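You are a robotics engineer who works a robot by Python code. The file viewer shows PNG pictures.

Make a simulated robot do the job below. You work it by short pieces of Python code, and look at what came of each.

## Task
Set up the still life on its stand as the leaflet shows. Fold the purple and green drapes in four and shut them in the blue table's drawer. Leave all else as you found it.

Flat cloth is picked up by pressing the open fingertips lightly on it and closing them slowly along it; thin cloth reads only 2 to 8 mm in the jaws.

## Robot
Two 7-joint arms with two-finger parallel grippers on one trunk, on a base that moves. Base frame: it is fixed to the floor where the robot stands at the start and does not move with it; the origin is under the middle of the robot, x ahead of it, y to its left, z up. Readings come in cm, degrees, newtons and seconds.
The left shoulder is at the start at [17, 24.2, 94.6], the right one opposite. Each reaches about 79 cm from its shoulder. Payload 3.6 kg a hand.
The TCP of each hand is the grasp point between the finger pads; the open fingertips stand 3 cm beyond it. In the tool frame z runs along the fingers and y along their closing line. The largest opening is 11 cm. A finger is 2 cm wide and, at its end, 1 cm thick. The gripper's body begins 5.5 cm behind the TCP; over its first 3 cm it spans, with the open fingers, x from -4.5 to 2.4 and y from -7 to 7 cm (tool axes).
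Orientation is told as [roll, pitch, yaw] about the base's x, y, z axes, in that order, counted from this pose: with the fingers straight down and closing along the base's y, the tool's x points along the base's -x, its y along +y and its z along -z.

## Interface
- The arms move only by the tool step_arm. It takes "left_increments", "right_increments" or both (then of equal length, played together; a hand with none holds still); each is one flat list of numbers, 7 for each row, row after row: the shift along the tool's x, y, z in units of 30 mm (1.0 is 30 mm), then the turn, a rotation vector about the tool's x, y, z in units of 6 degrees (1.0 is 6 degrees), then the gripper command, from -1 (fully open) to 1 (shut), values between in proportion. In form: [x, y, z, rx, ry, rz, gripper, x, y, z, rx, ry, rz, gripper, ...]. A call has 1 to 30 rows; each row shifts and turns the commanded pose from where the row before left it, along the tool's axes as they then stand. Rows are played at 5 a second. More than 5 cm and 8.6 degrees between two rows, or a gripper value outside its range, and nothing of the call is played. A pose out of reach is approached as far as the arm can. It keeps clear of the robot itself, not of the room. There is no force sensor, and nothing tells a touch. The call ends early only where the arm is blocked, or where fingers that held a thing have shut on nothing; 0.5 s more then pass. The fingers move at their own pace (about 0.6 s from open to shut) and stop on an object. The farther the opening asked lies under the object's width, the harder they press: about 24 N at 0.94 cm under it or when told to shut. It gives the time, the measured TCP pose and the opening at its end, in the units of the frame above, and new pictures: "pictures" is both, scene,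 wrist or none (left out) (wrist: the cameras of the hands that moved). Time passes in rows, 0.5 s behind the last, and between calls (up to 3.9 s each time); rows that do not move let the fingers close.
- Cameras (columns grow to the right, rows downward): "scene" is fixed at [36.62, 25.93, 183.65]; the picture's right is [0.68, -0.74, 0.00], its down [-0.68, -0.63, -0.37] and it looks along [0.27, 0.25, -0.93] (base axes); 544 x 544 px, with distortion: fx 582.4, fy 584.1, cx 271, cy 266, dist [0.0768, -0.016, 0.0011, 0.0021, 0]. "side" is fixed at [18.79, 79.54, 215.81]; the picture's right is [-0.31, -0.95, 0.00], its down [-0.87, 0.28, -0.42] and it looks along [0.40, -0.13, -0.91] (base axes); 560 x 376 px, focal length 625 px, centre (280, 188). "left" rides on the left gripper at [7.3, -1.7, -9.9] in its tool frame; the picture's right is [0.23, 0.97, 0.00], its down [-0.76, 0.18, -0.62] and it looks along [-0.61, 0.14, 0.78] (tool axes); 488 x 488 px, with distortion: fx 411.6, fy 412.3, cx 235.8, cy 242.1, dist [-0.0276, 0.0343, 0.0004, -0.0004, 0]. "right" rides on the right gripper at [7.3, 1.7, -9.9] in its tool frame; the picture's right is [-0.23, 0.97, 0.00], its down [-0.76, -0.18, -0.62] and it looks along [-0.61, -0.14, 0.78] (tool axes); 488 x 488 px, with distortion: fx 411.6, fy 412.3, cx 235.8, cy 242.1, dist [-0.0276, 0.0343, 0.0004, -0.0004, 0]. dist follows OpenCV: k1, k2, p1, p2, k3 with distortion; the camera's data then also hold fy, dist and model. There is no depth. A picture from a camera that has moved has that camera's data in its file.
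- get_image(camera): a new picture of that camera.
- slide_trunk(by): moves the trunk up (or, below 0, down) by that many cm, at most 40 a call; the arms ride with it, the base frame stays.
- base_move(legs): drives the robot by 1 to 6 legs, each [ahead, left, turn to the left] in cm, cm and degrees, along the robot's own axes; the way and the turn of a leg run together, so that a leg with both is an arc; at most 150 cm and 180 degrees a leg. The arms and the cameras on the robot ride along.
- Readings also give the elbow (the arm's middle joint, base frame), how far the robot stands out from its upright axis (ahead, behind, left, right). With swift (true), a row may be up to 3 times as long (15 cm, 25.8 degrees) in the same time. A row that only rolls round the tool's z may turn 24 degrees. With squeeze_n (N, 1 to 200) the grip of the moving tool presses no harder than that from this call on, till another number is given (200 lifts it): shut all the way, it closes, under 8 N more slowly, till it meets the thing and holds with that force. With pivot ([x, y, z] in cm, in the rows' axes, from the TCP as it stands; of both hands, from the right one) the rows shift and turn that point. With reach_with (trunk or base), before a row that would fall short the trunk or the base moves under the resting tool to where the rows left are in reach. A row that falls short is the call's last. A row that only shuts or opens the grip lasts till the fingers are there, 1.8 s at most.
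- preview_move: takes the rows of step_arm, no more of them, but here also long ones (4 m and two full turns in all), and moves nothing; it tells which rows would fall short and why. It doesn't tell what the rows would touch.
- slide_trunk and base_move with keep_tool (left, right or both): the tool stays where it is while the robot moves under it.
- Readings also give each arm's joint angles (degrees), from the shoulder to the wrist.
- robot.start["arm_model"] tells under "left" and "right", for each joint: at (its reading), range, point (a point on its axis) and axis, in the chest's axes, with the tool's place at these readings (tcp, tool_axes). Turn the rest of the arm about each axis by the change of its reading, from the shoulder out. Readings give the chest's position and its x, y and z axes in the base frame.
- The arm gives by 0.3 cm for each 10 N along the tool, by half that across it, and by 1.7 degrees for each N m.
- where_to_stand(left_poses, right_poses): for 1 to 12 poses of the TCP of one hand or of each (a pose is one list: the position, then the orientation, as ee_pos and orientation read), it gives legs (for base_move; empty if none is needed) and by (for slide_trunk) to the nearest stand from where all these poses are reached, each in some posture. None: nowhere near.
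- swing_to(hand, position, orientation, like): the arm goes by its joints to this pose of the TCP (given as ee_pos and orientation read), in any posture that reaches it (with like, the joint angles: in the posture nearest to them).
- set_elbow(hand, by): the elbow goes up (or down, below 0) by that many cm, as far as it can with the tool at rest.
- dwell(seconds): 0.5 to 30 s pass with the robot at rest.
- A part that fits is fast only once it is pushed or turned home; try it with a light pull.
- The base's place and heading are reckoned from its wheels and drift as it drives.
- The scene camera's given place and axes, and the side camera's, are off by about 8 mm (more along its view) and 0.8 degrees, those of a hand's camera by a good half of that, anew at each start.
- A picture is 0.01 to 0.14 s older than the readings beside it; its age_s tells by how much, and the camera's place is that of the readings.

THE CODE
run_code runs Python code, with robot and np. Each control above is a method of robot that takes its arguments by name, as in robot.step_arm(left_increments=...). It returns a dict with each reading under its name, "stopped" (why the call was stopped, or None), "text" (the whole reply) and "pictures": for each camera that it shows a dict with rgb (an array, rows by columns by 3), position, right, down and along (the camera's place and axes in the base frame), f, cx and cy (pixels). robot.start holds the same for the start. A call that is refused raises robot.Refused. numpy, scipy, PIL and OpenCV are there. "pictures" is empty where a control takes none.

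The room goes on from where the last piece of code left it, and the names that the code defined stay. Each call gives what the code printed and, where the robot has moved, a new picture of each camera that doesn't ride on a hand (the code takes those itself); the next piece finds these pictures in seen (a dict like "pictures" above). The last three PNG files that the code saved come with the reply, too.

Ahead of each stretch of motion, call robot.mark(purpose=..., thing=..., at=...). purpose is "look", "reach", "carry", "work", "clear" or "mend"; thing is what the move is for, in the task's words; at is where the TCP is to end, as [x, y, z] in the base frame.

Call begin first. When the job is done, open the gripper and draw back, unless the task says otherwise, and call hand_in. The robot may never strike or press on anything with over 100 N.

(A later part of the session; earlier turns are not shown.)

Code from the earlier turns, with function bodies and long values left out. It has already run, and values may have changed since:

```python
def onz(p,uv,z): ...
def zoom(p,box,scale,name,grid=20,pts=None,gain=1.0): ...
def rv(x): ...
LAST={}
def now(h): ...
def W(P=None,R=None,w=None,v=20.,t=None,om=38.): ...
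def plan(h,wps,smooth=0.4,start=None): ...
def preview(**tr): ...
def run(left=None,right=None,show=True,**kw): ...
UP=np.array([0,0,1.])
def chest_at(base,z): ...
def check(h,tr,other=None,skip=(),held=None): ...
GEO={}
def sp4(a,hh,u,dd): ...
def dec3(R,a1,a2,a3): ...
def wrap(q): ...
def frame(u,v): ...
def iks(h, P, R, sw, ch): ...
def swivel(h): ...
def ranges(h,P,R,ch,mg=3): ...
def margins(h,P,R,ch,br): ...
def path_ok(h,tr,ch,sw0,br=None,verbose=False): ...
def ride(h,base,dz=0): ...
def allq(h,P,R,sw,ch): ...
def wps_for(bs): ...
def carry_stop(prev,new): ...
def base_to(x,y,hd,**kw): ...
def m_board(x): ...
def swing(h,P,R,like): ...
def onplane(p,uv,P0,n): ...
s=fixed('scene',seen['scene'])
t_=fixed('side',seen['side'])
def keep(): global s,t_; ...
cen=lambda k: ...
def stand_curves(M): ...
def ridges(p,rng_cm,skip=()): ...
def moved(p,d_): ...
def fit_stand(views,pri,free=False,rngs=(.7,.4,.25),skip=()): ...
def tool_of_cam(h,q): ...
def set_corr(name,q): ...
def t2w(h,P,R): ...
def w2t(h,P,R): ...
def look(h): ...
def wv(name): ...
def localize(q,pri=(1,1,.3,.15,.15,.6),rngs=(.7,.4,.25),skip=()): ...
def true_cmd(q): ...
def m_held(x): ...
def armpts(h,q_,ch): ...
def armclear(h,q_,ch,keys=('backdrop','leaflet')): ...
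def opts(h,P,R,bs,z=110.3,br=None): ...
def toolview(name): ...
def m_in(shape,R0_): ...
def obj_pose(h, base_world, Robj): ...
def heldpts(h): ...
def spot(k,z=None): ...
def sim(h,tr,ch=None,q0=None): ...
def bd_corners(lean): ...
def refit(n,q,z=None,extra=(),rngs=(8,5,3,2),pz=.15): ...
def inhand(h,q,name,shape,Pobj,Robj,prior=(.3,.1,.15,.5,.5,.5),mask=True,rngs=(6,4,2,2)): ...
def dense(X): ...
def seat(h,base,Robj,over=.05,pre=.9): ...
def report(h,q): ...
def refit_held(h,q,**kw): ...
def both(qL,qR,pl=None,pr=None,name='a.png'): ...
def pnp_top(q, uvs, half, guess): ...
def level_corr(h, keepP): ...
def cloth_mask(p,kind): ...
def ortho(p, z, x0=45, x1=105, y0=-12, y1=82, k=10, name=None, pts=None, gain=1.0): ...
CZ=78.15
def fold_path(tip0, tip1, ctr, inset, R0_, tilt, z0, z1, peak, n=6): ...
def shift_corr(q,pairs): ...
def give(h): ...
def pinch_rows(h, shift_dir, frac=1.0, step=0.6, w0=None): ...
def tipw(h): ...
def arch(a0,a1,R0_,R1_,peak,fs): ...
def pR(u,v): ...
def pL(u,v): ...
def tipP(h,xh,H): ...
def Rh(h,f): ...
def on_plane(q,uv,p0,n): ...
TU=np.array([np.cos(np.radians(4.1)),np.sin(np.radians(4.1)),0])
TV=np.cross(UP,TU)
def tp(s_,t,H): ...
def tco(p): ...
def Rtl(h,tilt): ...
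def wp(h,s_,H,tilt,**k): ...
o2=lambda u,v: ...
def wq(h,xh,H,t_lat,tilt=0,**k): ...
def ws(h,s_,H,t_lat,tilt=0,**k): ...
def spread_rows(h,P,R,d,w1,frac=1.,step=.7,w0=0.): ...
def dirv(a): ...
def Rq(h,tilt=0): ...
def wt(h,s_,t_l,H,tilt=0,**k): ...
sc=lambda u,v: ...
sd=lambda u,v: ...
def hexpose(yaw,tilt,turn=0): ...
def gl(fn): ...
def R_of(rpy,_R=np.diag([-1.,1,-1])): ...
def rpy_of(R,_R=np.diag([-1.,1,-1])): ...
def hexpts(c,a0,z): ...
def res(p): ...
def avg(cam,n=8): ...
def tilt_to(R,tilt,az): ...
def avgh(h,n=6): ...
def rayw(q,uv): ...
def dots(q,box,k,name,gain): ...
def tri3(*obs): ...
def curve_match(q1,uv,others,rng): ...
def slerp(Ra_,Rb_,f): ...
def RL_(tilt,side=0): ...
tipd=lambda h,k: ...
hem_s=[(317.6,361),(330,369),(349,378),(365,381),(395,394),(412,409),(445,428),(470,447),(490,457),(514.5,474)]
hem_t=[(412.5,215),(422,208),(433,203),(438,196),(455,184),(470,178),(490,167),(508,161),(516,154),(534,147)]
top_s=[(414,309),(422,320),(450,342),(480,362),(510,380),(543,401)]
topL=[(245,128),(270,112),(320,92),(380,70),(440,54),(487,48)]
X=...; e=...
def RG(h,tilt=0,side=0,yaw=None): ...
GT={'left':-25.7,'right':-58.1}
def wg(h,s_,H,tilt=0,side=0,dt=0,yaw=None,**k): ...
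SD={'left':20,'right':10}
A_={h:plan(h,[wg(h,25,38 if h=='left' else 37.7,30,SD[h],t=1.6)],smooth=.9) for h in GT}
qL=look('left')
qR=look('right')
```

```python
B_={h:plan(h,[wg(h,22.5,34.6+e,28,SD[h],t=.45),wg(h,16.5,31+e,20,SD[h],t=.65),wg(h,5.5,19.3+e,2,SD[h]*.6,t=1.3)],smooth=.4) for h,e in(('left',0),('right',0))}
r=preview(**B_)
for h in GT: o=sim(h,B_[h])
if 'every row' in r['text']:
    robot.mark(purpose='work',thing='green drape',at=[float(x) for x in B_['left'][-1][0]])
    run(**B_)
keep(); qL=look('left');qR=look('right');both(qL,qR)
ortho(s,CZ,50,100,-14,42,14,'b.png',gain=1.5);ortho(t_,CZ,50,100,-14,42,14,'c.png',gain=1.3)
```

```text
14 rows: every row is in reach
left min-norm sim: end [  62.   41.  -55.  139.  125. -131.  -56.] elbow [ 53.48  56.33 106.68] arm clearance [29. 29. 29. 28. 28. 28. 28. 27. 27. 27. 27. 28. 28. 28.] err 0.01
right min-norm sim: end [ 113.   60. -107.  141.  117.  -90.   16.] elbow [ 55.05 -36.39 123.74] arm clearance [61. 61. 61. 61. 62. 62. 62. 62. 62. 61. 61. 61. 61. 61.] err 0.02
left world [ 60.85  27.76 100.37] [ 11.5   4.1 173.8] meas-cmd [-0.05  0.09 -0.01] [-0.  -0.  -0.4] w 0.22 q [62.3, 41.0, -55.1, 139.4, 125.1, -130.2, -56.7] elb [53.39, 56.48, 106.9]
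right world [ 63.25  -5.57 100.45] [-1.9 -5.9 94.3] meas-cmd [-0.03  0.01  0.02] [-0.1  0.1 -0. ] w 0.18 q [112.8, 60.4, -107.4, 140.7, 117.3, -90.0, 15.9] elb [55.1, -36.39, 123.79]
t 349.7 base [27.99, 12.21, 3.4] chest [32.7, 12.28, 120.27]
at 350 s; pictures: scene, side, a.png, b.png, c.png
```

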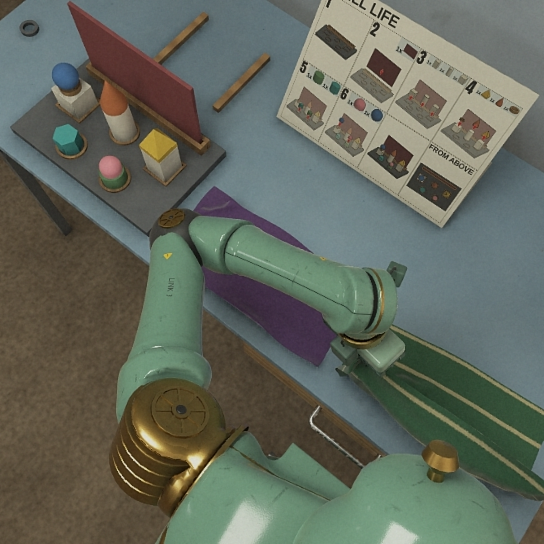

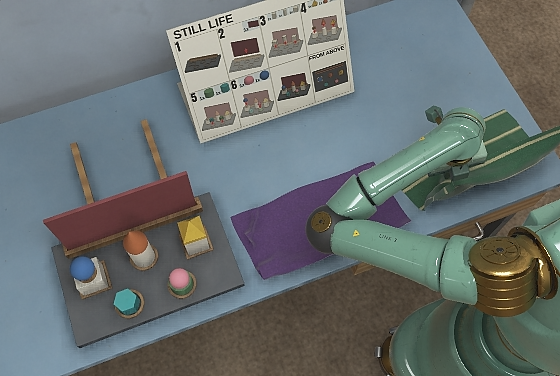

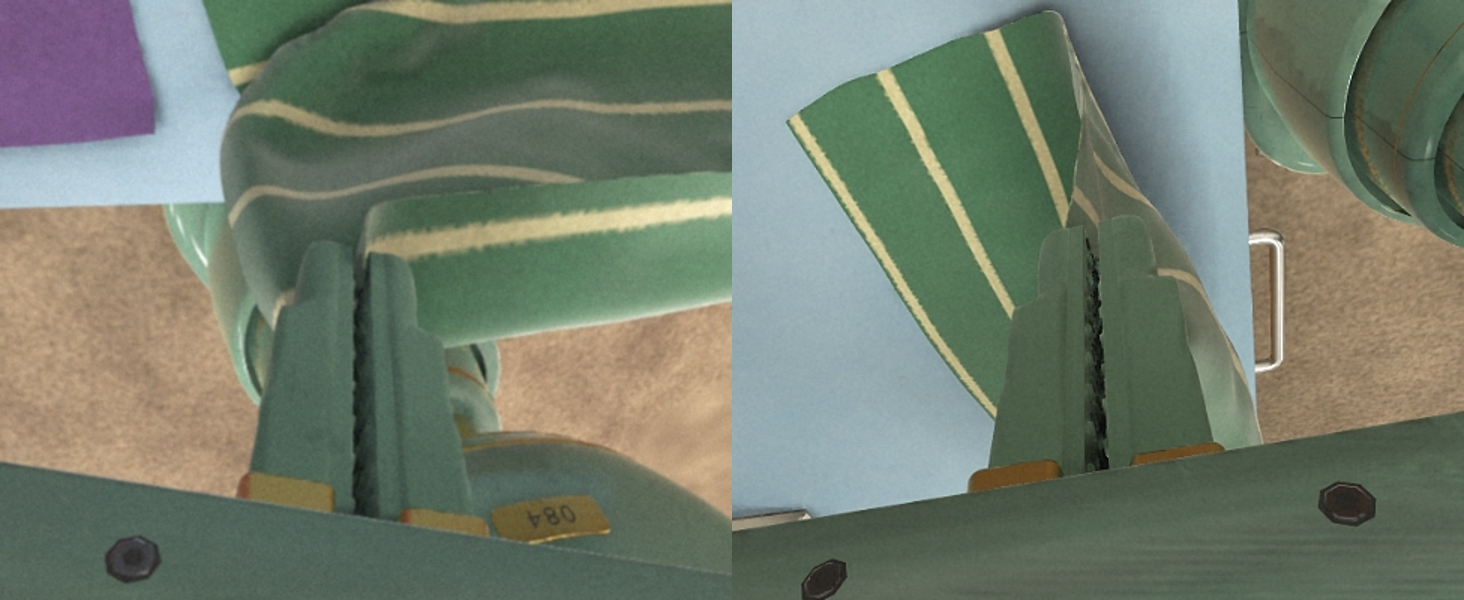

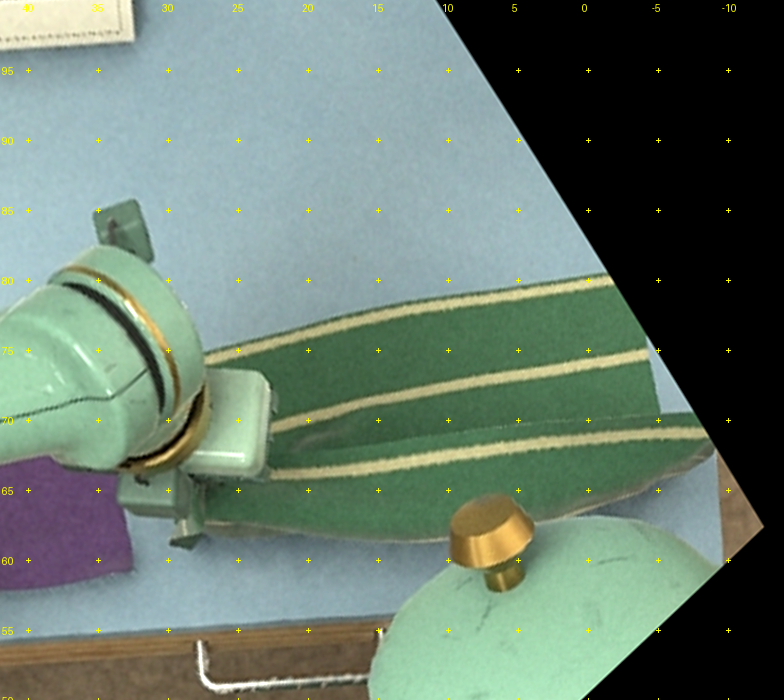

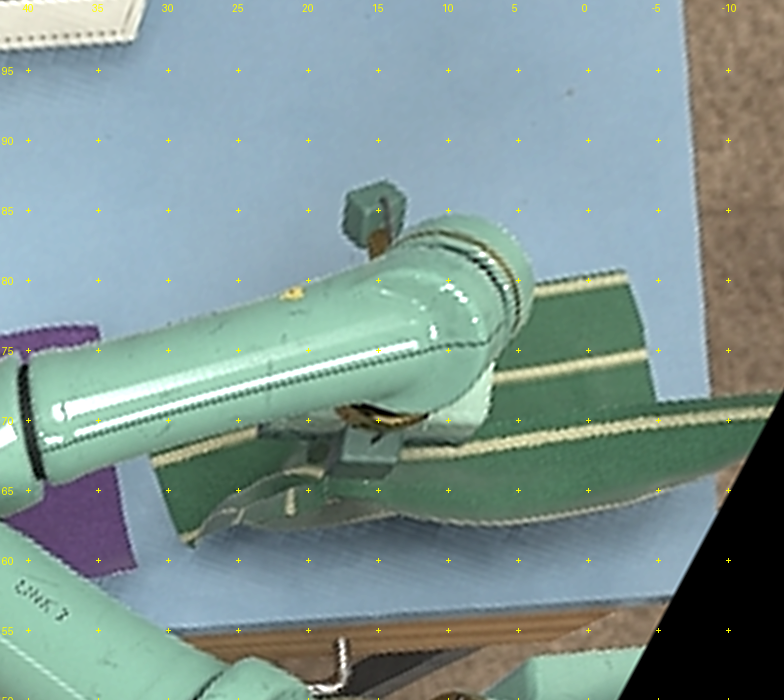

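```python
for nm,uv in (('D',(787,121)),('s2',(883,71)),('s3',(992,31)),('foot',(1045,11)),('hem1',(880,270)),('hem2',(995,418)),('s2b',(1010,312)),('s3b',(1063,222))):
    print('R',nm,onz(qR,pR(*uv),CZ).round(1))
for nm,uv in (('s3',(231,78)),('edge',(204,0)),('edge',(238,92)),('s3b',(262,68))):
    print('L',nm,onz(qL,pL(*uv),CZ).round(1))
o3=lambda u,v:np.array([100-v/14,42-u/14,CZ])
print('scene hem',[o3(*p).round(1)[:2].tolist() for p in ((206,355),(300,327),(400,303),(500,287),(610,273))])
print('scene s2',[o3(*p).round(1)[:2].tolist() for p in ((275,428),(380,399),(500,376),(645,354))])
print('side',[o3(*p).round(1)[:2].tolist() for p in ((626,270),(647,354),(657,402),(152,461),(255,433),(184,540))])
zoom(s,(330,310,544,510),5,'a.png',grid=0,gain=1.9); zoom(t_,(395,95,560,225),7,'b.png',grid=0,gain=1.6)
```

```text
R D [79.7 -2.8 78.2]
R s2 [73.8 -4.3 78.2]
R s3 [68.1 -5.2 78.2]
R foot [65.5 -5.6 78.2]
R hem1 [78.6  7.  78.2]
R hem2 [75.3 21.9 78.2]
R s2b [71.5 11.6 78.2]
R s3b [66.7  5.4 78.2]
L s3 [61.3 28.9 78.2]
L edge [64.4 30.  78.2]
L edge [60.7 28.5 78.2]
L s3b [61.8 27.4 78.2]
scene hem [[74.6, 27.3], [76.6, 20.6], [78.4, 13.4], [79.5, 6.3], [80.5, -1.6]]
scene s2 [[69.4, 22.4], [71.5, 14.9], [73.1, 6.3], [74.7, -4.1]]
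side [[80.7, -2.7], [74.7, -4.2], [71.3, -4.9], [67.1, 31.1], [69.1, 23.8], [61.4, 28.9]]
at 350 s; pictures: a.png, b.png
```

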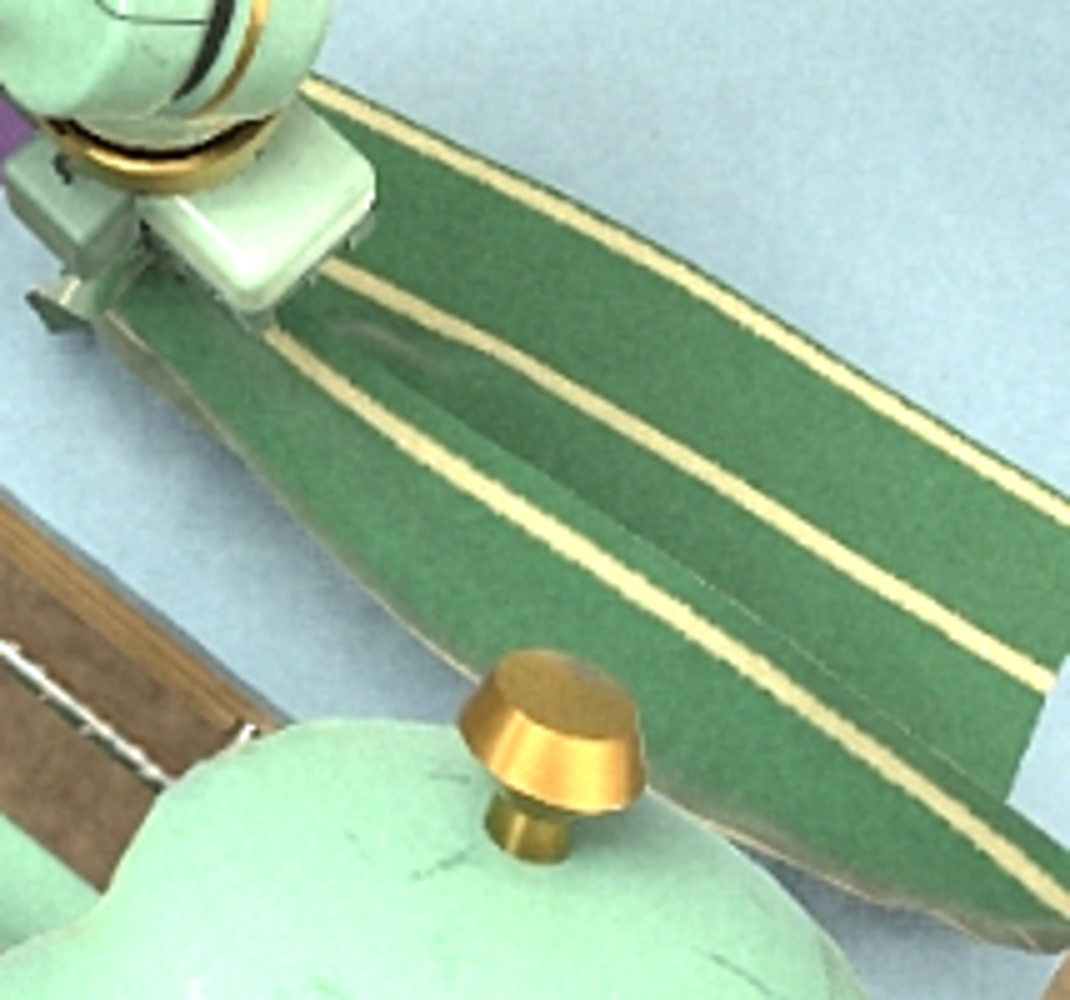

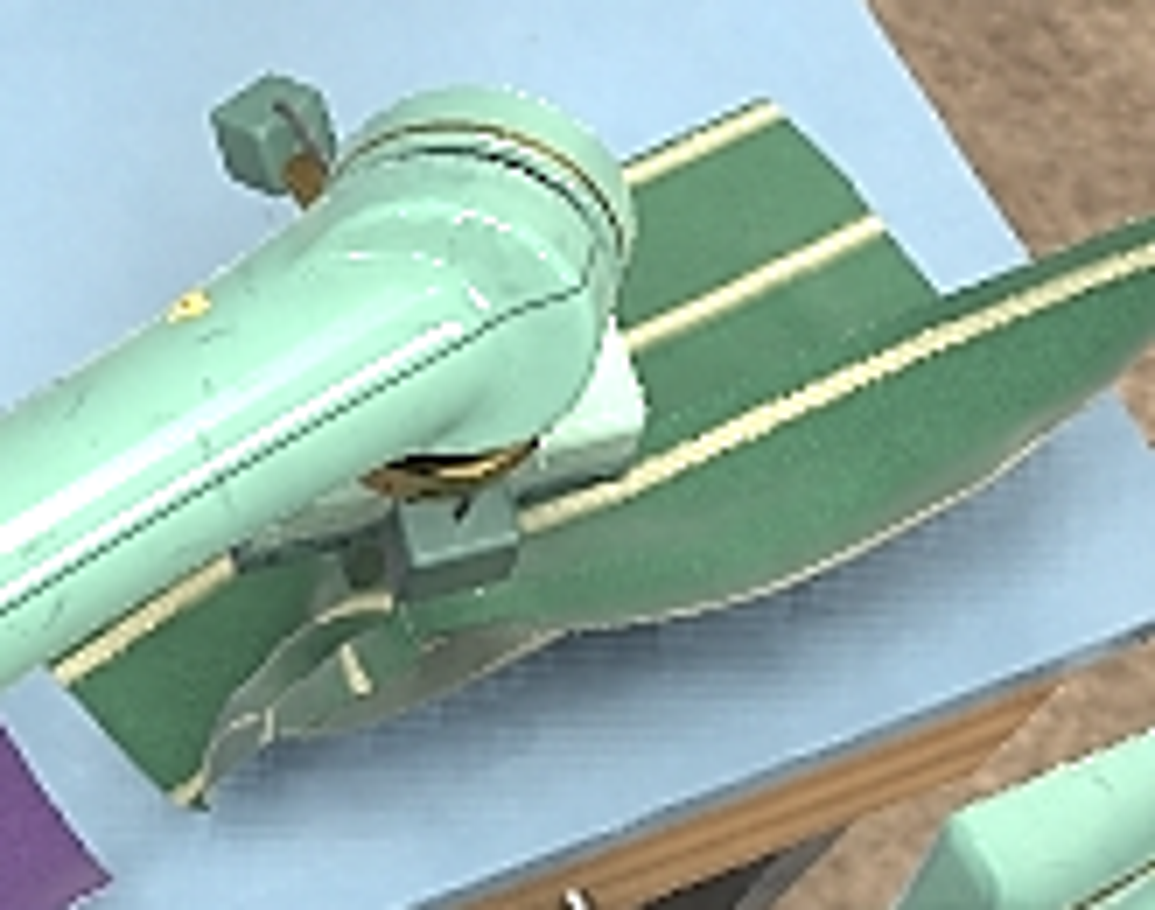

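```python
def wxy(h,x,y,H,tilt=0,side=0,yaw=None,**k):
    R=RG(h,tilt,side,yaw) if h=='left' or yaw is None else rv(UP*(yaw-94.1))@RG(h,tilt,side)
    return W(np.array([x,y,CZ+H])-3*R[:,2],R,**k)
C_={'left':plan('left',[wxy('left',55.6,26.4,15.4,-14,8,-178,t=1.)],smooth=.4),'right':plan('right',[wxy('right',60.8,-5.5,15.6,-6,4,101,t=1.)],smooth=.4)}
r=preview(**C_)
for h in GT: o=sim(h,C_[h]); check(h,C_[h])
if 'every row' in r['text']:
    robot.mark(purpose='work',thing='green drape',at=[float(x) for x in C_['left'][-1][0]])
    run(**C_)
keep(); qL=look('left');qR=look('right');both(qL,qR)
zoom(s,(300,290,544,510),5,'b.png',grid=0,gain=1.9); zoom(t_,(385,95,560,235),7,'c.png',grid=0,gain=1.6)
```

```text
7 rows: every row is in reach
left min-norm sim: end [  61.   40.  -64.  136.  131. -127.  -46.] elbow [ 53.39  55.79 105.9 ] arm clearance [28. 28. 28. 28. 28. 28. 28.] err 0.02
left 7 rows; least clearance: [(15.2, 'table', 6), (37.3, 'leaflet', 6), (44.4, 'stand', 6), (46.2, 'backdrop', 0), (46.5, 'pyr', 4)]
right min-norm sim: end [ 107.   57. -110.  138.  118.  -90.   10.] elbow [ 56.75 -35.18 122.23] arm clearance [61. 60. 60. 59. 59. 58. 58.] err 0.01
right 7 rows; least clearance: [(15.6, 'table', 6), (49.4, 'leaflet', 5), (78.0, 'stand', 6), (80.2, 'backdrop', 5)]
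left world [56.16 26.95 96.43] [   8.5  -13.6 -178.1] meas-cmd [-0.12  0.08  0.  ] [ 0.  -0.1 -0. ] w 0.22 q [61.0, 40.0, -63.7, 136.3, 131.0, -127.9, -45.5] elb [53.31, 55.8, 105.79]
right world [61.12 -5.67 96.78] [  5.9  -4.  100.5] meas-cmd [-0.02 -0.02  0.05] [ 0.1 -0.1 -0.1] w 0.18 q [107.3, 57.3, -110.2, 138.7, 118.0, -90.5, 10.0] elb [56.6, -35.29, 122.19]
t 352.2 base [27.99, 12.21, 3.4] chest [32.7, 12.27, 120.28]
at 353 s; pictures: scene, side, a.png, b.png, c.png
```

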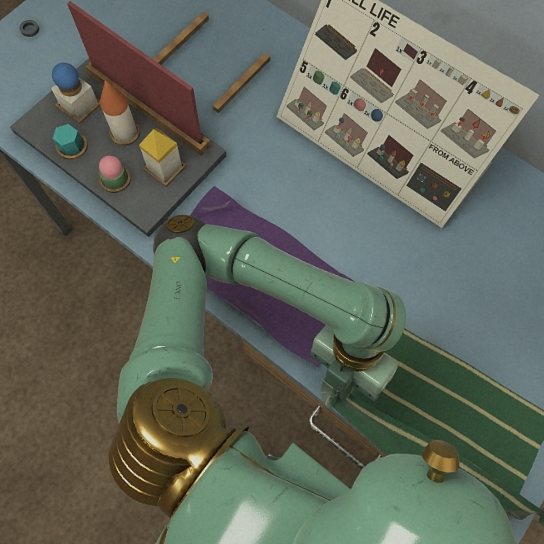

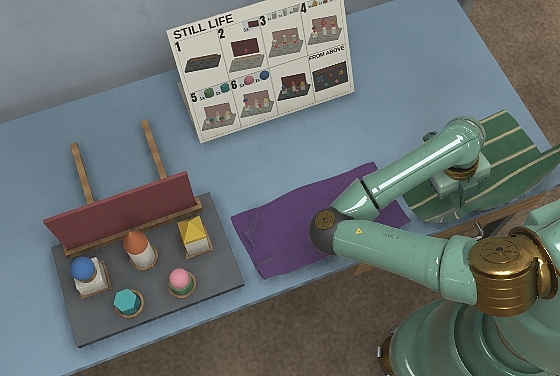

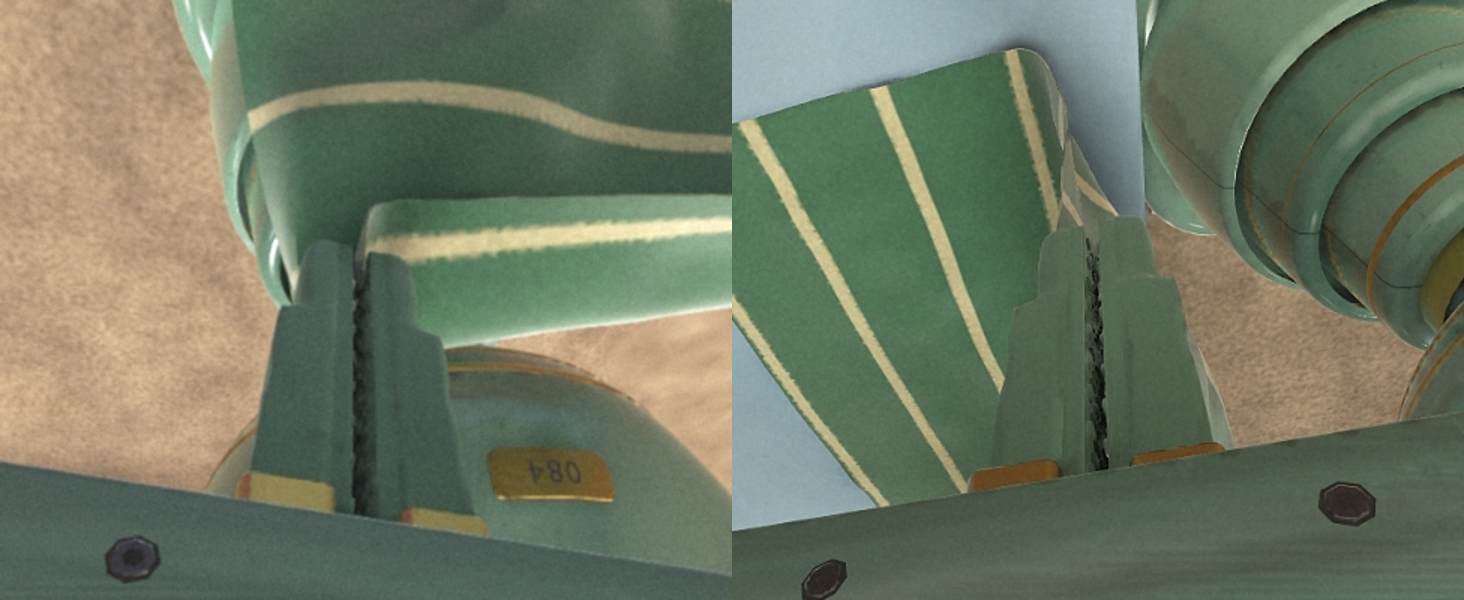

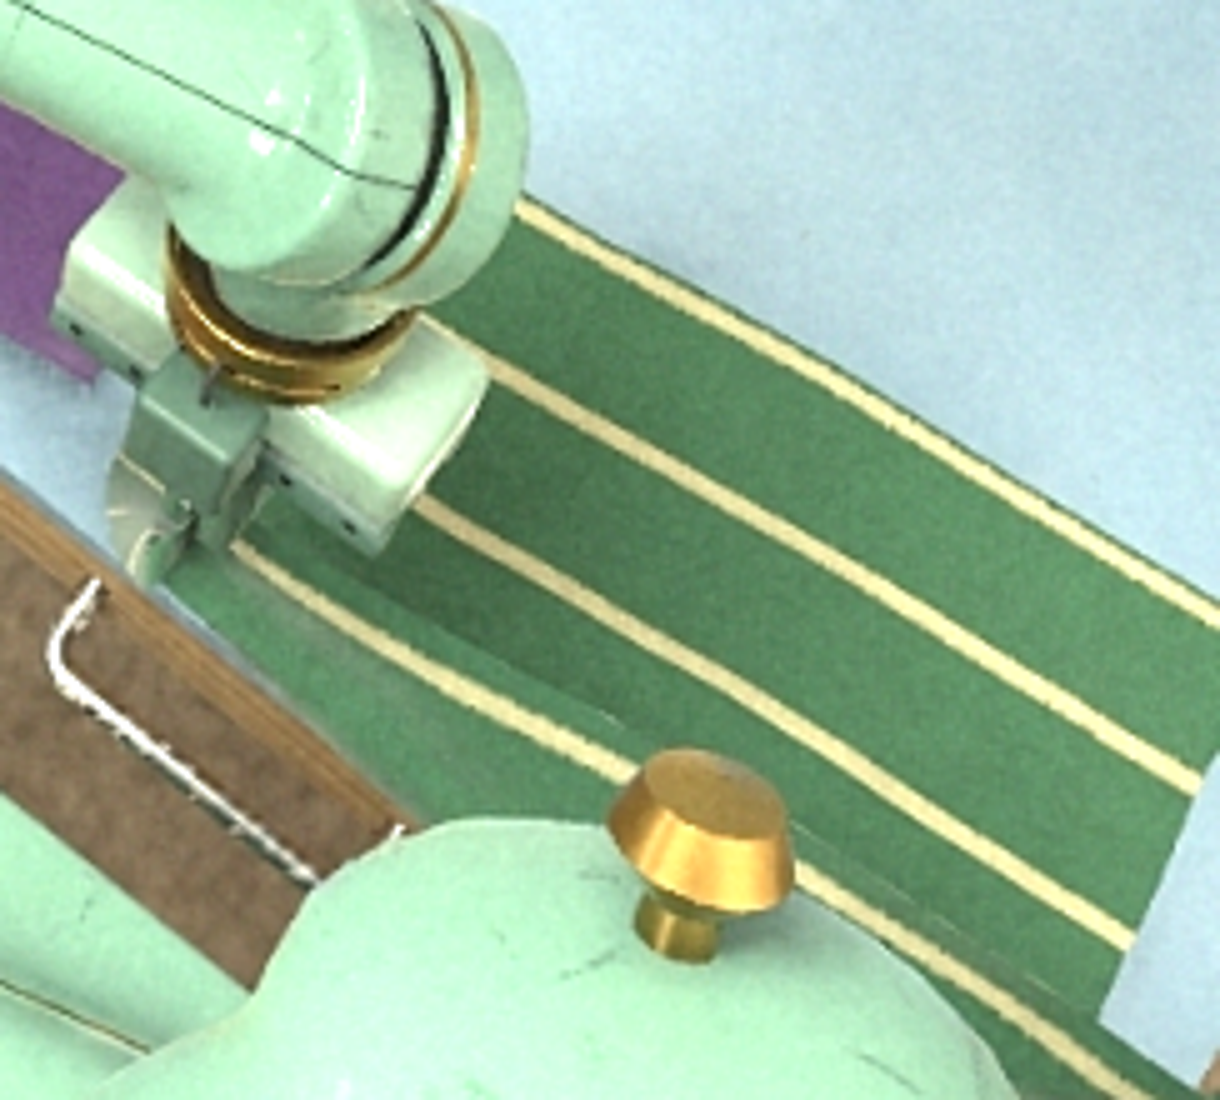

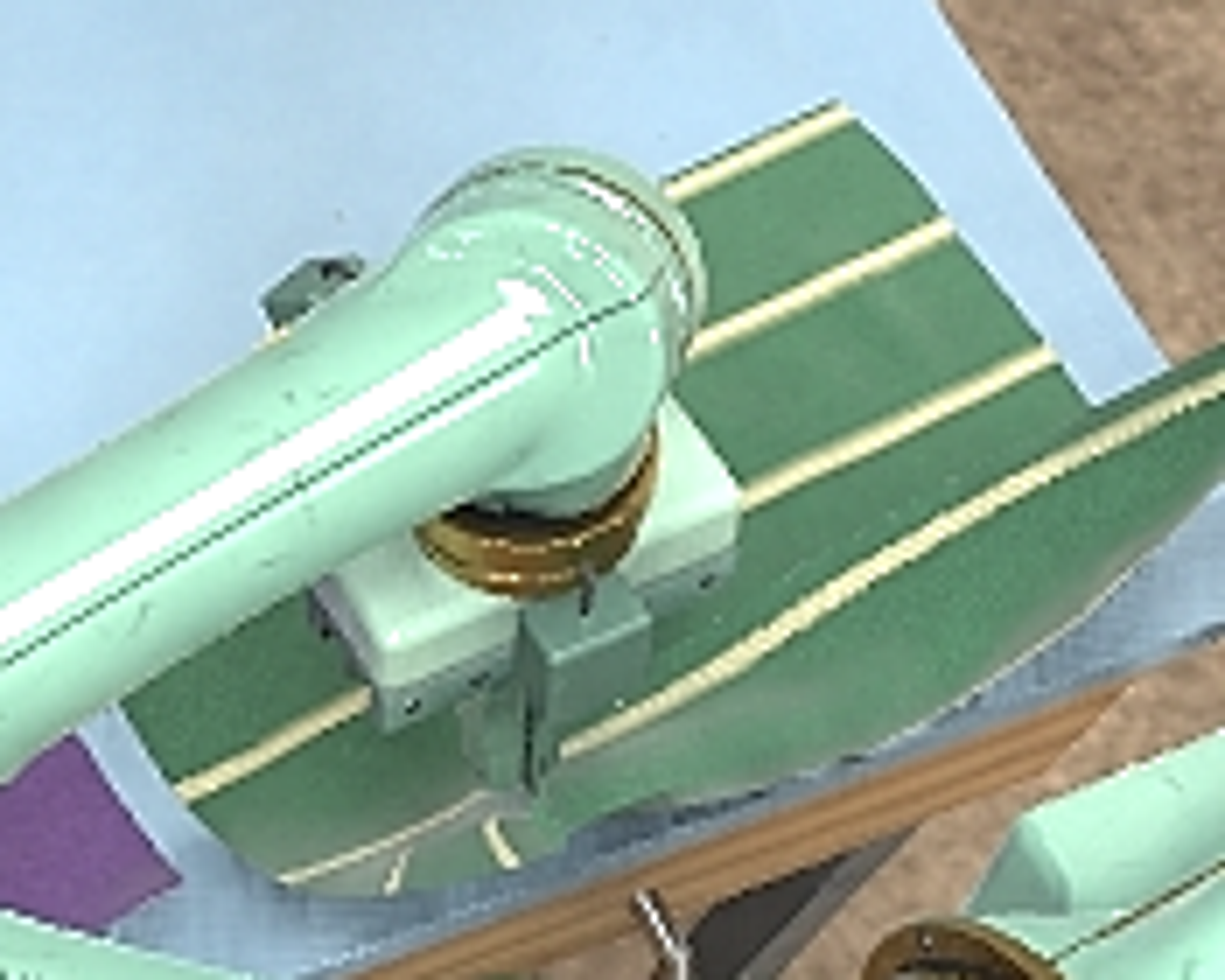

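```python
sd=lambda u,v:(385+u/7-.5,95+v/7-.5); sc=lambda u,v:(300+u/5-.5,290+v/5-.5)
for nm,uv in (('s3L',(175,795)),('edge',(120,712)),('s3',(365,697)),('D',(836,99)),('s2R',(952,222)),('s3R',(1055,350))): print('side',nm,onz(t_,sd(*uv),CZ).round(1))
print('s4L',[onz(t_,sd(278,882),CZ+H).round(1).tolist() for H in (0,1.5,3)])
for nm,uv in (('hem',(520,195)),('hem',(870,400)),('hem',(1215,605)),('s2',(418,318)),('s3',(415,502))): print('scene',nm,onz(s,sc(*uv),CZ).round(1))
for nm,uv in (('s2',(745,121)),('s3',(879,87)),('s4',(1012,49)),('s4b',(1052,225)),('s3b',(1000,388))): print('R',nm,onz(qR,pR(*uv),CZ).round(1))
```

```text
side s3L [62.5 31.3 78.2]
side edge [65.9 31.9 78.2]
side s3 [63.9 23.6 78.2]
side D [80.7 -2.5 78.2]
side s2R [74.7 -4.3 78.2]
side s3R [68.9 -5.4 78.2]
s4L [[58.5, 29.2, 78.2], [58.0, 29.7, 79.6], [57.6, 30.3, 81.2]]
scene hem [75.6 25.3 78.2]
scene hem [78.1 11.4 78.2]
scene hem [80.3 -1.4 78.2]
scene s2 [69.4 25.2 78.2]
scene s3 [64.  21.2 78.2]
R s2 [73.7 -4.3 78.2]
R s3 [67.9 -5.2 78.2]
R s4 [62.2 -6.2 78.2]
R s4b [61.2  2.1 78.2]
R s3b [65.3 12.8 78.2]
at 353 s; pictures: none, as the robot has not moved
```

```python
C_={'left':plan('left',[wxy('left',55.9,26.7,12.4,-10,6,-176,t=.55),wxy('left',58.6,27.2,12.,-5,4,-174,t=.4),wxy('left',65,28.4,8,0,0,-171,t=.7),wxy('left',70.6,29.5,3.4,0,0,-170,t=.7)],smooth=.3),
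    'right':plan('right',[wxy('right',61.3,-5.5,15.3,-6,4,101,t=.55),wxy('right',63.6,-5.1,14.6,-6,3,101,t=.4),wxy('right',69.5,-3.9,9.2,-8,0,101,t=.7),wxy('right',75,-2.7,3.6,-12,0,101,t=.7)],smooth=.3)}
r=preview(**C_)
for h in GT: o=sim(h,C_[h]); check(h,C_[h])
print(np.round([np.linalg.norm(tipd('left',a)-tipd('right',b)) for a,b in zip(C_['left'],C_['right'])],1))
if 'every row' in r['text']:
    robot.mark(purpose='work',thing='green drape',at=[float(x) for x in C_['left'][-1][0]])
    run(**C_)
keep(); qL=look('left');qR=look('right');both(qL,qR)
ortho(s,CZ,50,100,-14,42,14,'b.png',gain=1.5);ortho(t_,CZ,50,100,-14,42,14,'c.png',gain=1.3)
```

```text
14 rows: every row is in reach
left min-norm sim: end [  47.   29.  -57.  106.   95. -128.  -70.] elbow [51.67 50.74 99.17] arm clearance [28. 28. 28. 29. 29. 29. 29. 29. 30. 30. 31. 31. 32. 32.] err 0.02
left 14 rows; least clearance: [(3.5, 'table', 13), (22.7, 'leaflet', 13), (39.6, 'stand', 13), (42.5, 'rail', 13), (42.8, 'pyr', 12), (43.1, 'box', 11)]
right min-norm sim: end [  90.   34. -109.   91.  118.  -88.  -14.] elbow [ 64.01 -25.15 115.33] arm clearance [58. 58. 58. 58. 57. 55. 53. 51. 49. 47. 45. 43. 42. 41.] err 0.02
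right 14 rows; least clearance: [(3.5, 'table', 13), (34.2, 'leaflet', 13), (72.9, 'stand', 13), (75.6, 'rail', 13), (77.1, 'backdrop', 9)]
[32.4 32.5 32.7 32.8 32.8 32.8 32.7 32.7 32.7 32.6 32.6 32.5 32.5 32.5]
left world [70.58 29.6  84.57] [   0.     0.1 -170.1] meas-cmd [-0.01  0.1   0.02] [ 0.  -0.1 -0.1] w 0.22 q [47.9, 29.7, -58.1, 106.3, 95.0, -127.3, -69.6] elb [51.81, 51.01, 99.4]
right world [75.54 -2.6  84.7 ] [ 11.9   0.1 100.9] meas-cmd [-0.07 -0.02  0.02] [-0.  -0.1 -0.1] w 0.18 q [89.6, 34.1, -108.7, 91.2, 118.2, -88.8, -13.9] elb [63.9, -25.31, 115.3]
t 355.9 base [27.99, 12.21, 3.4] chest [32.71, 12.29, 120.3]
at 356 s; pictures: scene, side, a.png, b.png, c.png
```

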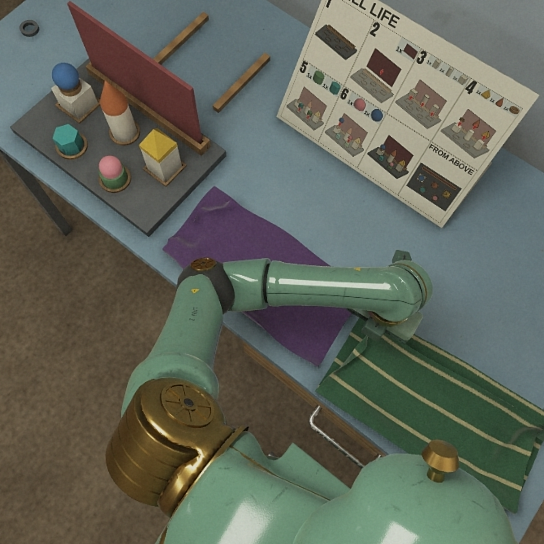

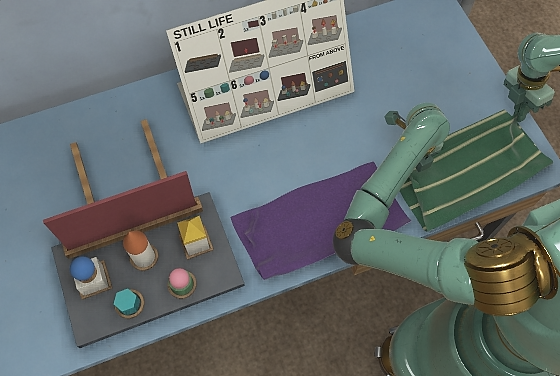

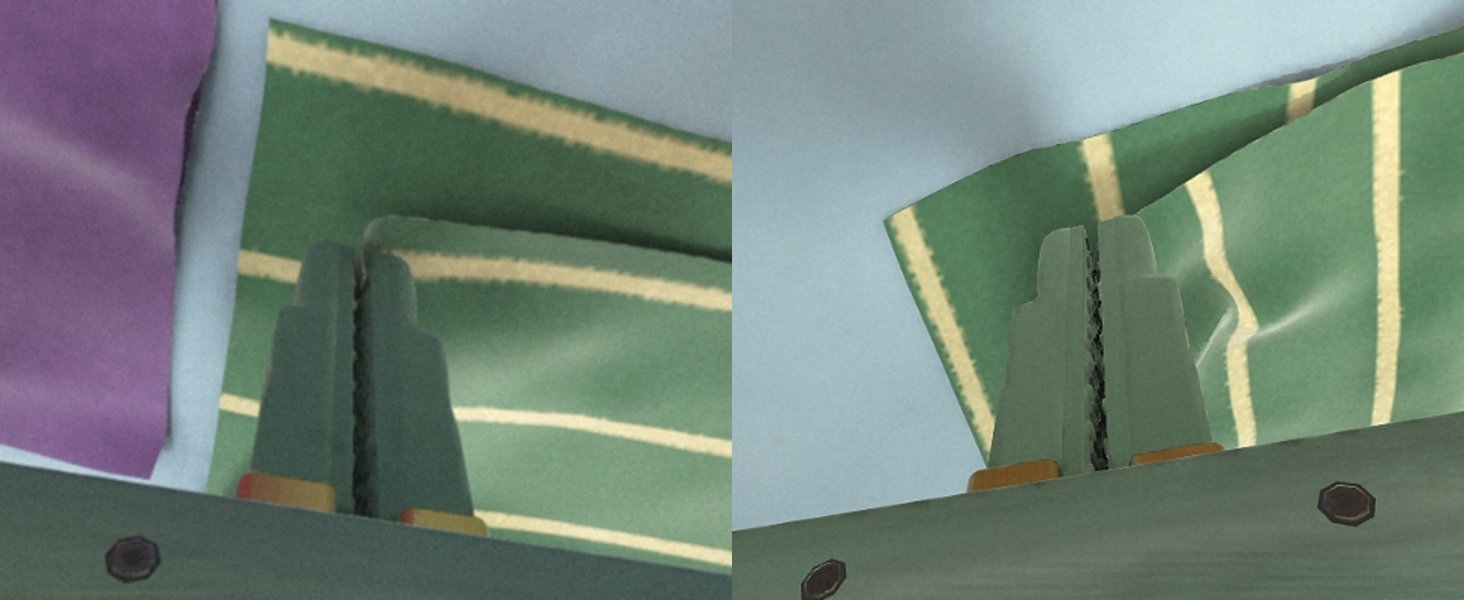

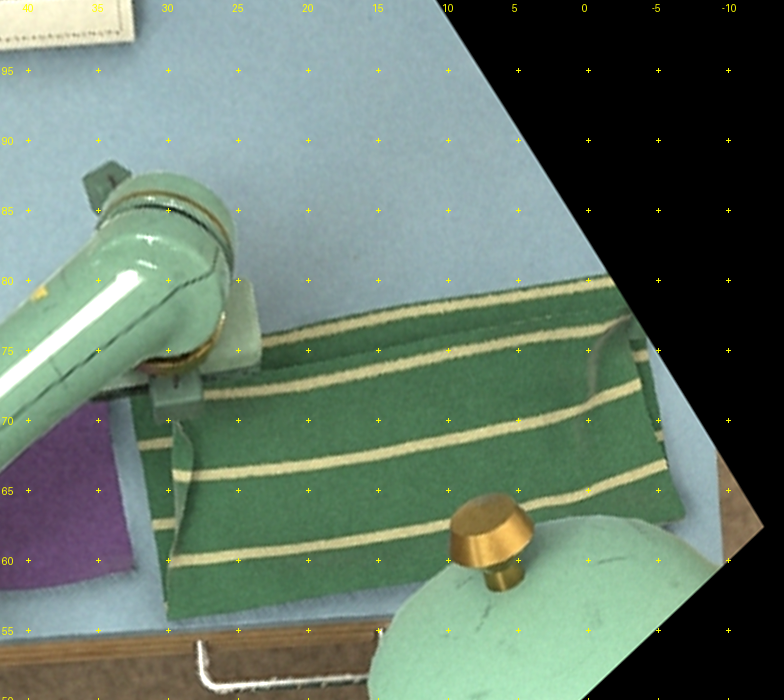

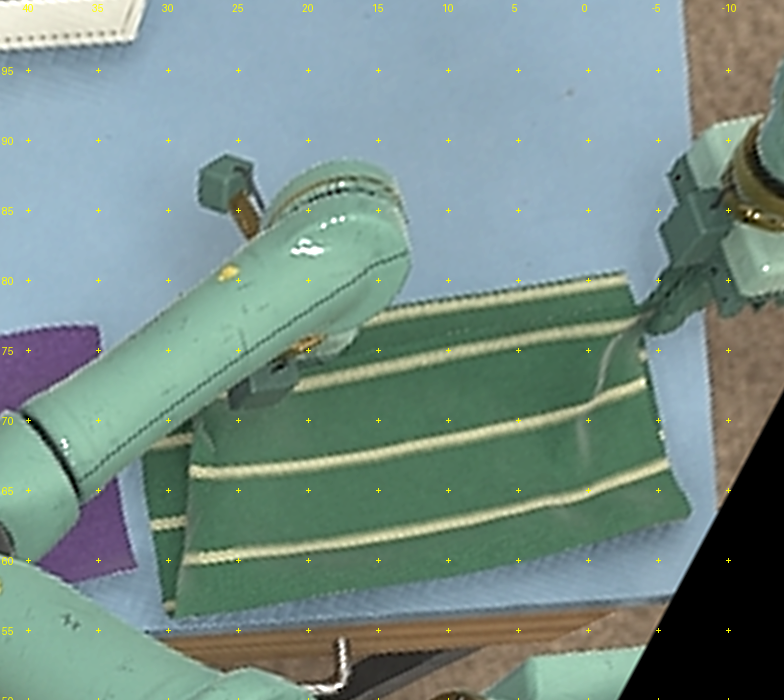

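```python
Fl=onz(qL,pL(270,19),CZ); Dr=onz(qR,pR(884,220),CZ); print(Fl,Dr,onz(qL,pL(238,265),CZ),onz(qR,pR(1093,136),CZ))
eL=Fl-dirv(10)*1.3+dirv(-80)*2.7; eR=Dr-dirv(11)*1.9+dirv(101)*1.0; print(eL,eR,np.linalg.norm(eL-eR))
C_={'left':plan('left',[wxy('left',eL[0]-.3,eL[1],1.5,0,0,-170,t=.45),wxy('left',eL[0],eL[1],.7,0,0,-170,t=.3)],smooth=.25),
    'right':plan('right',[wxy('right',eR[0]-.3,eR[1],1.6,-18,0,101,t=.45),wxy('right',eR[0],eR[1],.8,-20,0,101,t=.3)],smooth=.25)}
r=preview(**C_)
for h in GT: o=sim(h,C_[h]); check(h,C_[h])
if 'every row' in r['text'] and np.linalg.norm(eL-eR)<33.3:
    robot.mark(purpose='work',thing='green drape',at=[float(x) for x in C_['left'][-1][0]])
    run(**C_)
keep(); qL=look('left');qR=look('right');both(qL,qR)
ortho(s,CZ,50,100,-14,42,14,'b.png',gain=1.5);ortho(t_,CZ,50,100,-14,42,14,'c.png',gain=1.3)
```

```text
[74.47 33.31 78.15] [79.92 -2.89 78.15] [68.03 32.11 78.15] [74.12 -4.46 78.15]
[73.66 30.42 78.15] [77.86 -2.27 78.15] 32.963706345656355
5 rows: every row is in reach
left min-norm sim: end [  47.   26.  -55.   96.   88. -122.  -81.] elbow [51.93 49.35 98.51] arm clearance [31. 30. 28. 28. 28.] err 0.02
left 5 rows; least clearance: [(0.9, 'table', 4), (18.8, 'leaflet', 4), (38.2, 'stand', 4), (41.0, 'rail', 3)]
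right min-norm sim: end [  85.   24. -108.   68.  129.  -96.  -25.] elbow [ 65.35 -20.03 112.53] arm clearance [40. 39. 37. 37. 37.] err 0.01
right 5 rows; least clearance: [(0.6, 'table', 4), (31.2, 'leaflet', 4), (72.2, 'stand', 3), (75.0, 'rail', 3)]
left world [73.67 30.44 81.89] [   0.     0.2 -170.1] meas-cmd [0.01 0.02 0.04] [ 0.  -0.2 -0.1] w 0.22 q [46.9, 26.6, -55.9, 96.3, 88.2, -121.5, -80.5] elb [51.99, 49.52, 98.6]
right world [78.82 -2.05 81.82] [ 20.    0.3 100.8] meas-cmd [-0.04  0.02  0.05] [-0.3  0.  -0.2] w 0.18 q [84.7, 24.0, -107.6, 68.2, 129.0, -96.6, -24.4] elb [65.3, -20.11, 112.5]
t 357.4 base [27.99, 12.21, 3.4] chest [32.72, 12.29, 120.3]
at 357 s; pictures: scene, side, a.png, b.png, c.png
```

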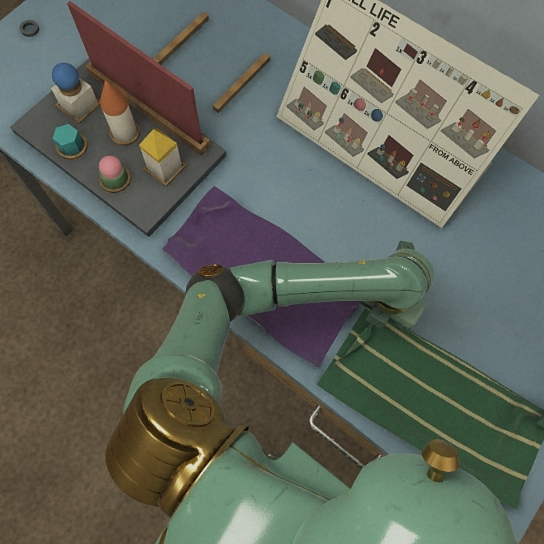

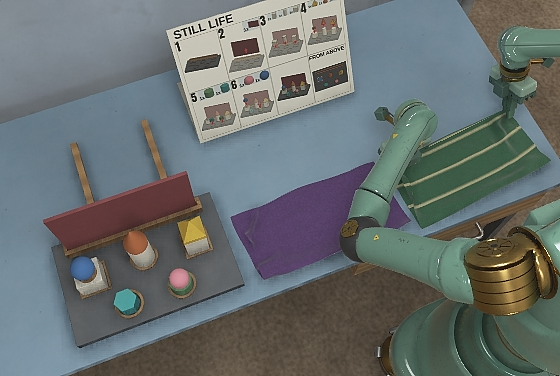

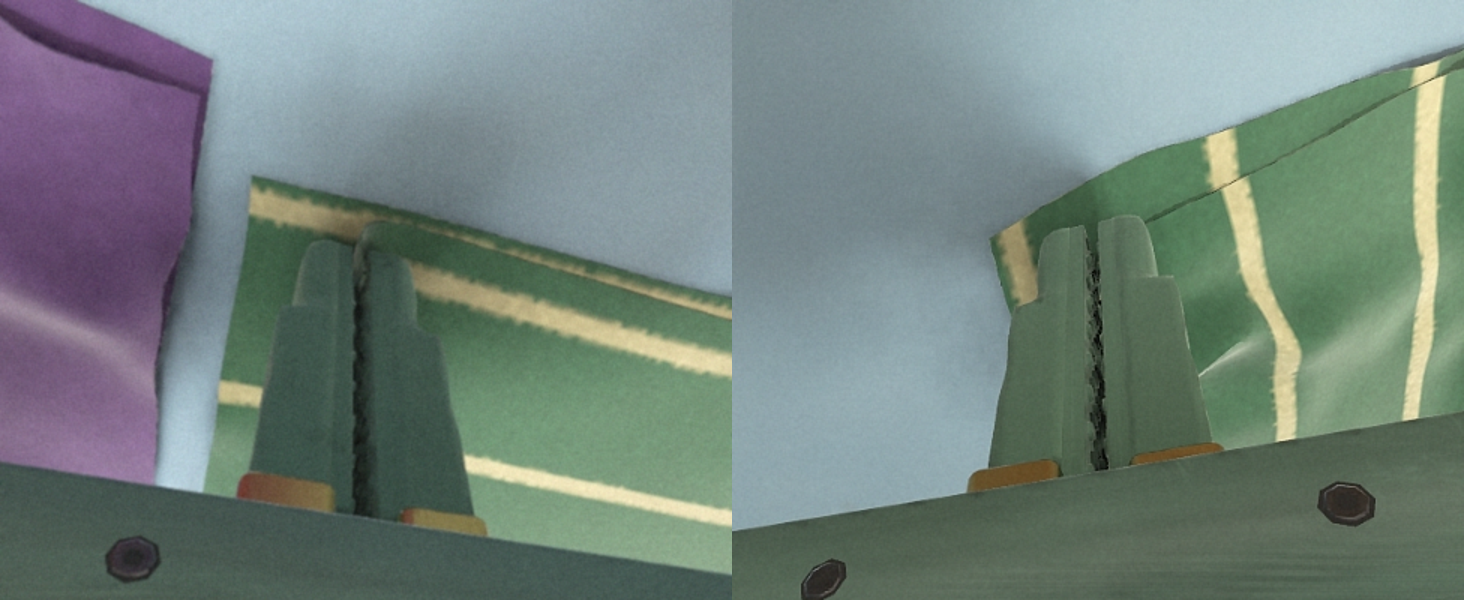

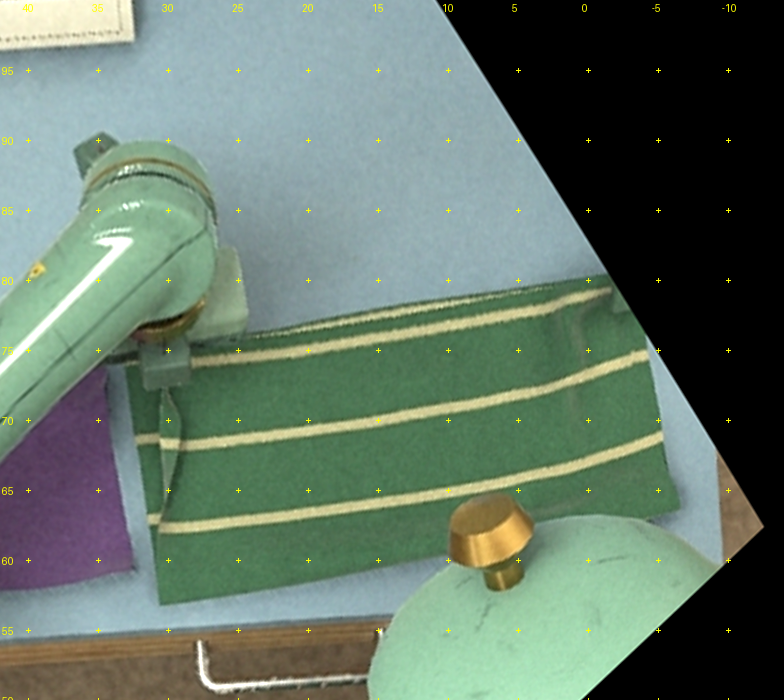

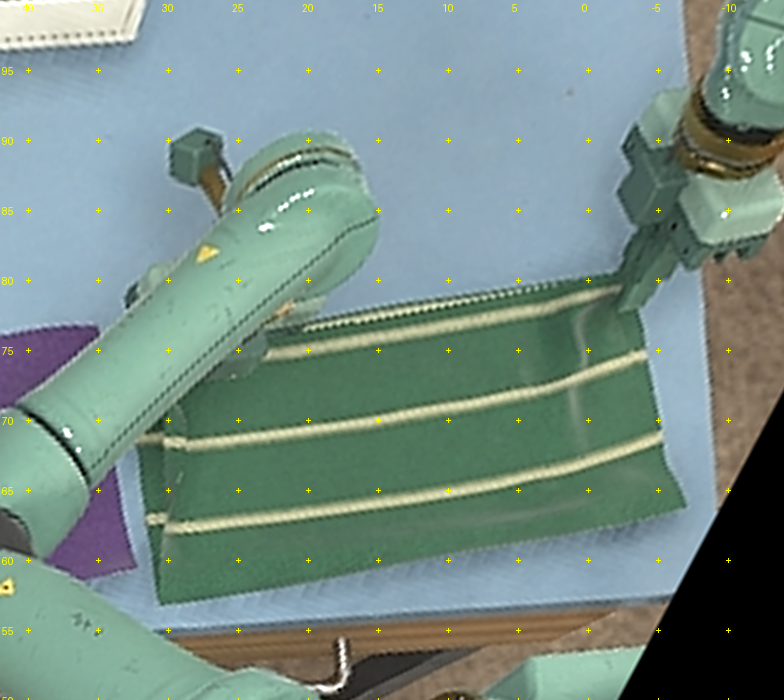

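```python
P,R=now('left'); o_=dirv(100)
trL=plan('left',[W(P+o_*.3,R,w=1.8,t=.5),W(P+o_*2.6+UP*.6,R,t=.5),W(P+o_*3+UP*9,R,t=.6)],smooth=.25)
P,R=now('right'); o_=dirv(11)
trR=plan('right',[W(P,R,w=2.2,t=.5),W(P+o_*1.8+UP*.7,R,t=.5),W(P+UP*9,rv(UP*7)@RG('right',0),t=.6)],smooth=.25)
r=preview(left=trL,right=trR)
if 'every row' in r['text']:
    robot.mark(purpose='clear',thing='green drape',at=[float(x) for x in trL[-1][0]])
    run(left=trL,right=trR)
keep(); qL=look('left');qR=look('right');both(qL,qR)
ortho(s,CZ,50,100,-14,42,14,'b.png',gain=1.5)
print({k:v for k,v in LAST.items() if 'stand' in k or 'trunk' in k})
for z in (95,100,105,110,120,130): c_=chest_at((0,0,0),z); print(z,(c_[0]+c_[1]@GEO['left']['S']).round(1),c_[1][:,0].round(2))
```

```text
10 rows: every row is in reach
left world [73.03 33.44 90.85] [  -0.     0.1 -170.3] meas-cmd [-0.1   0.07  0.  ] [ 0.  -0.1 -0.3] w 1.89 q [57.3, 35.3, -56.8, 107.2, 109.0, -132.2, -68.0] elb [53.61, 53.81, 103.8]
right world [78.83 -2.04 90.85] [  0.    0.2 100.8] meas-cmd [-0.04  0.04  0.08] [-0.2  0.  -0.3] w 2.18 q [97.3, 37.4, -107.4, 98.5, 112.2, -86.6, -9.7] elb [63.5, -26.8, 119.0]
t 359.9 base [27.99, 12.21, 3.4] chest [32.73, 12.3, 120.26]
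{'trunk travel left (down, up)': [-31.6, 44.7], 'stands out': [55.0, 32.0, 48.0, 48.0]}
95 [17.1 24.2 94.2] [ 0.9   0.   -0.43]
100 [15.2 24.2 99.3] [ 0.93  0.   -0.37]
105 [ 13.2  24.2 104.4] [ 0.95  0.   -0.32]
110 [ 11.1  24.2 109.5] [ 0.97  0.   -0.26]
120 [  6.9  24.2 119.7] [ 0.99  0.   -0.14]
130 [  2.6  24.2 130. ] [ 1.    0.   -0.02]
at 360 s; pictures: scene, side, a.png, b.png
```

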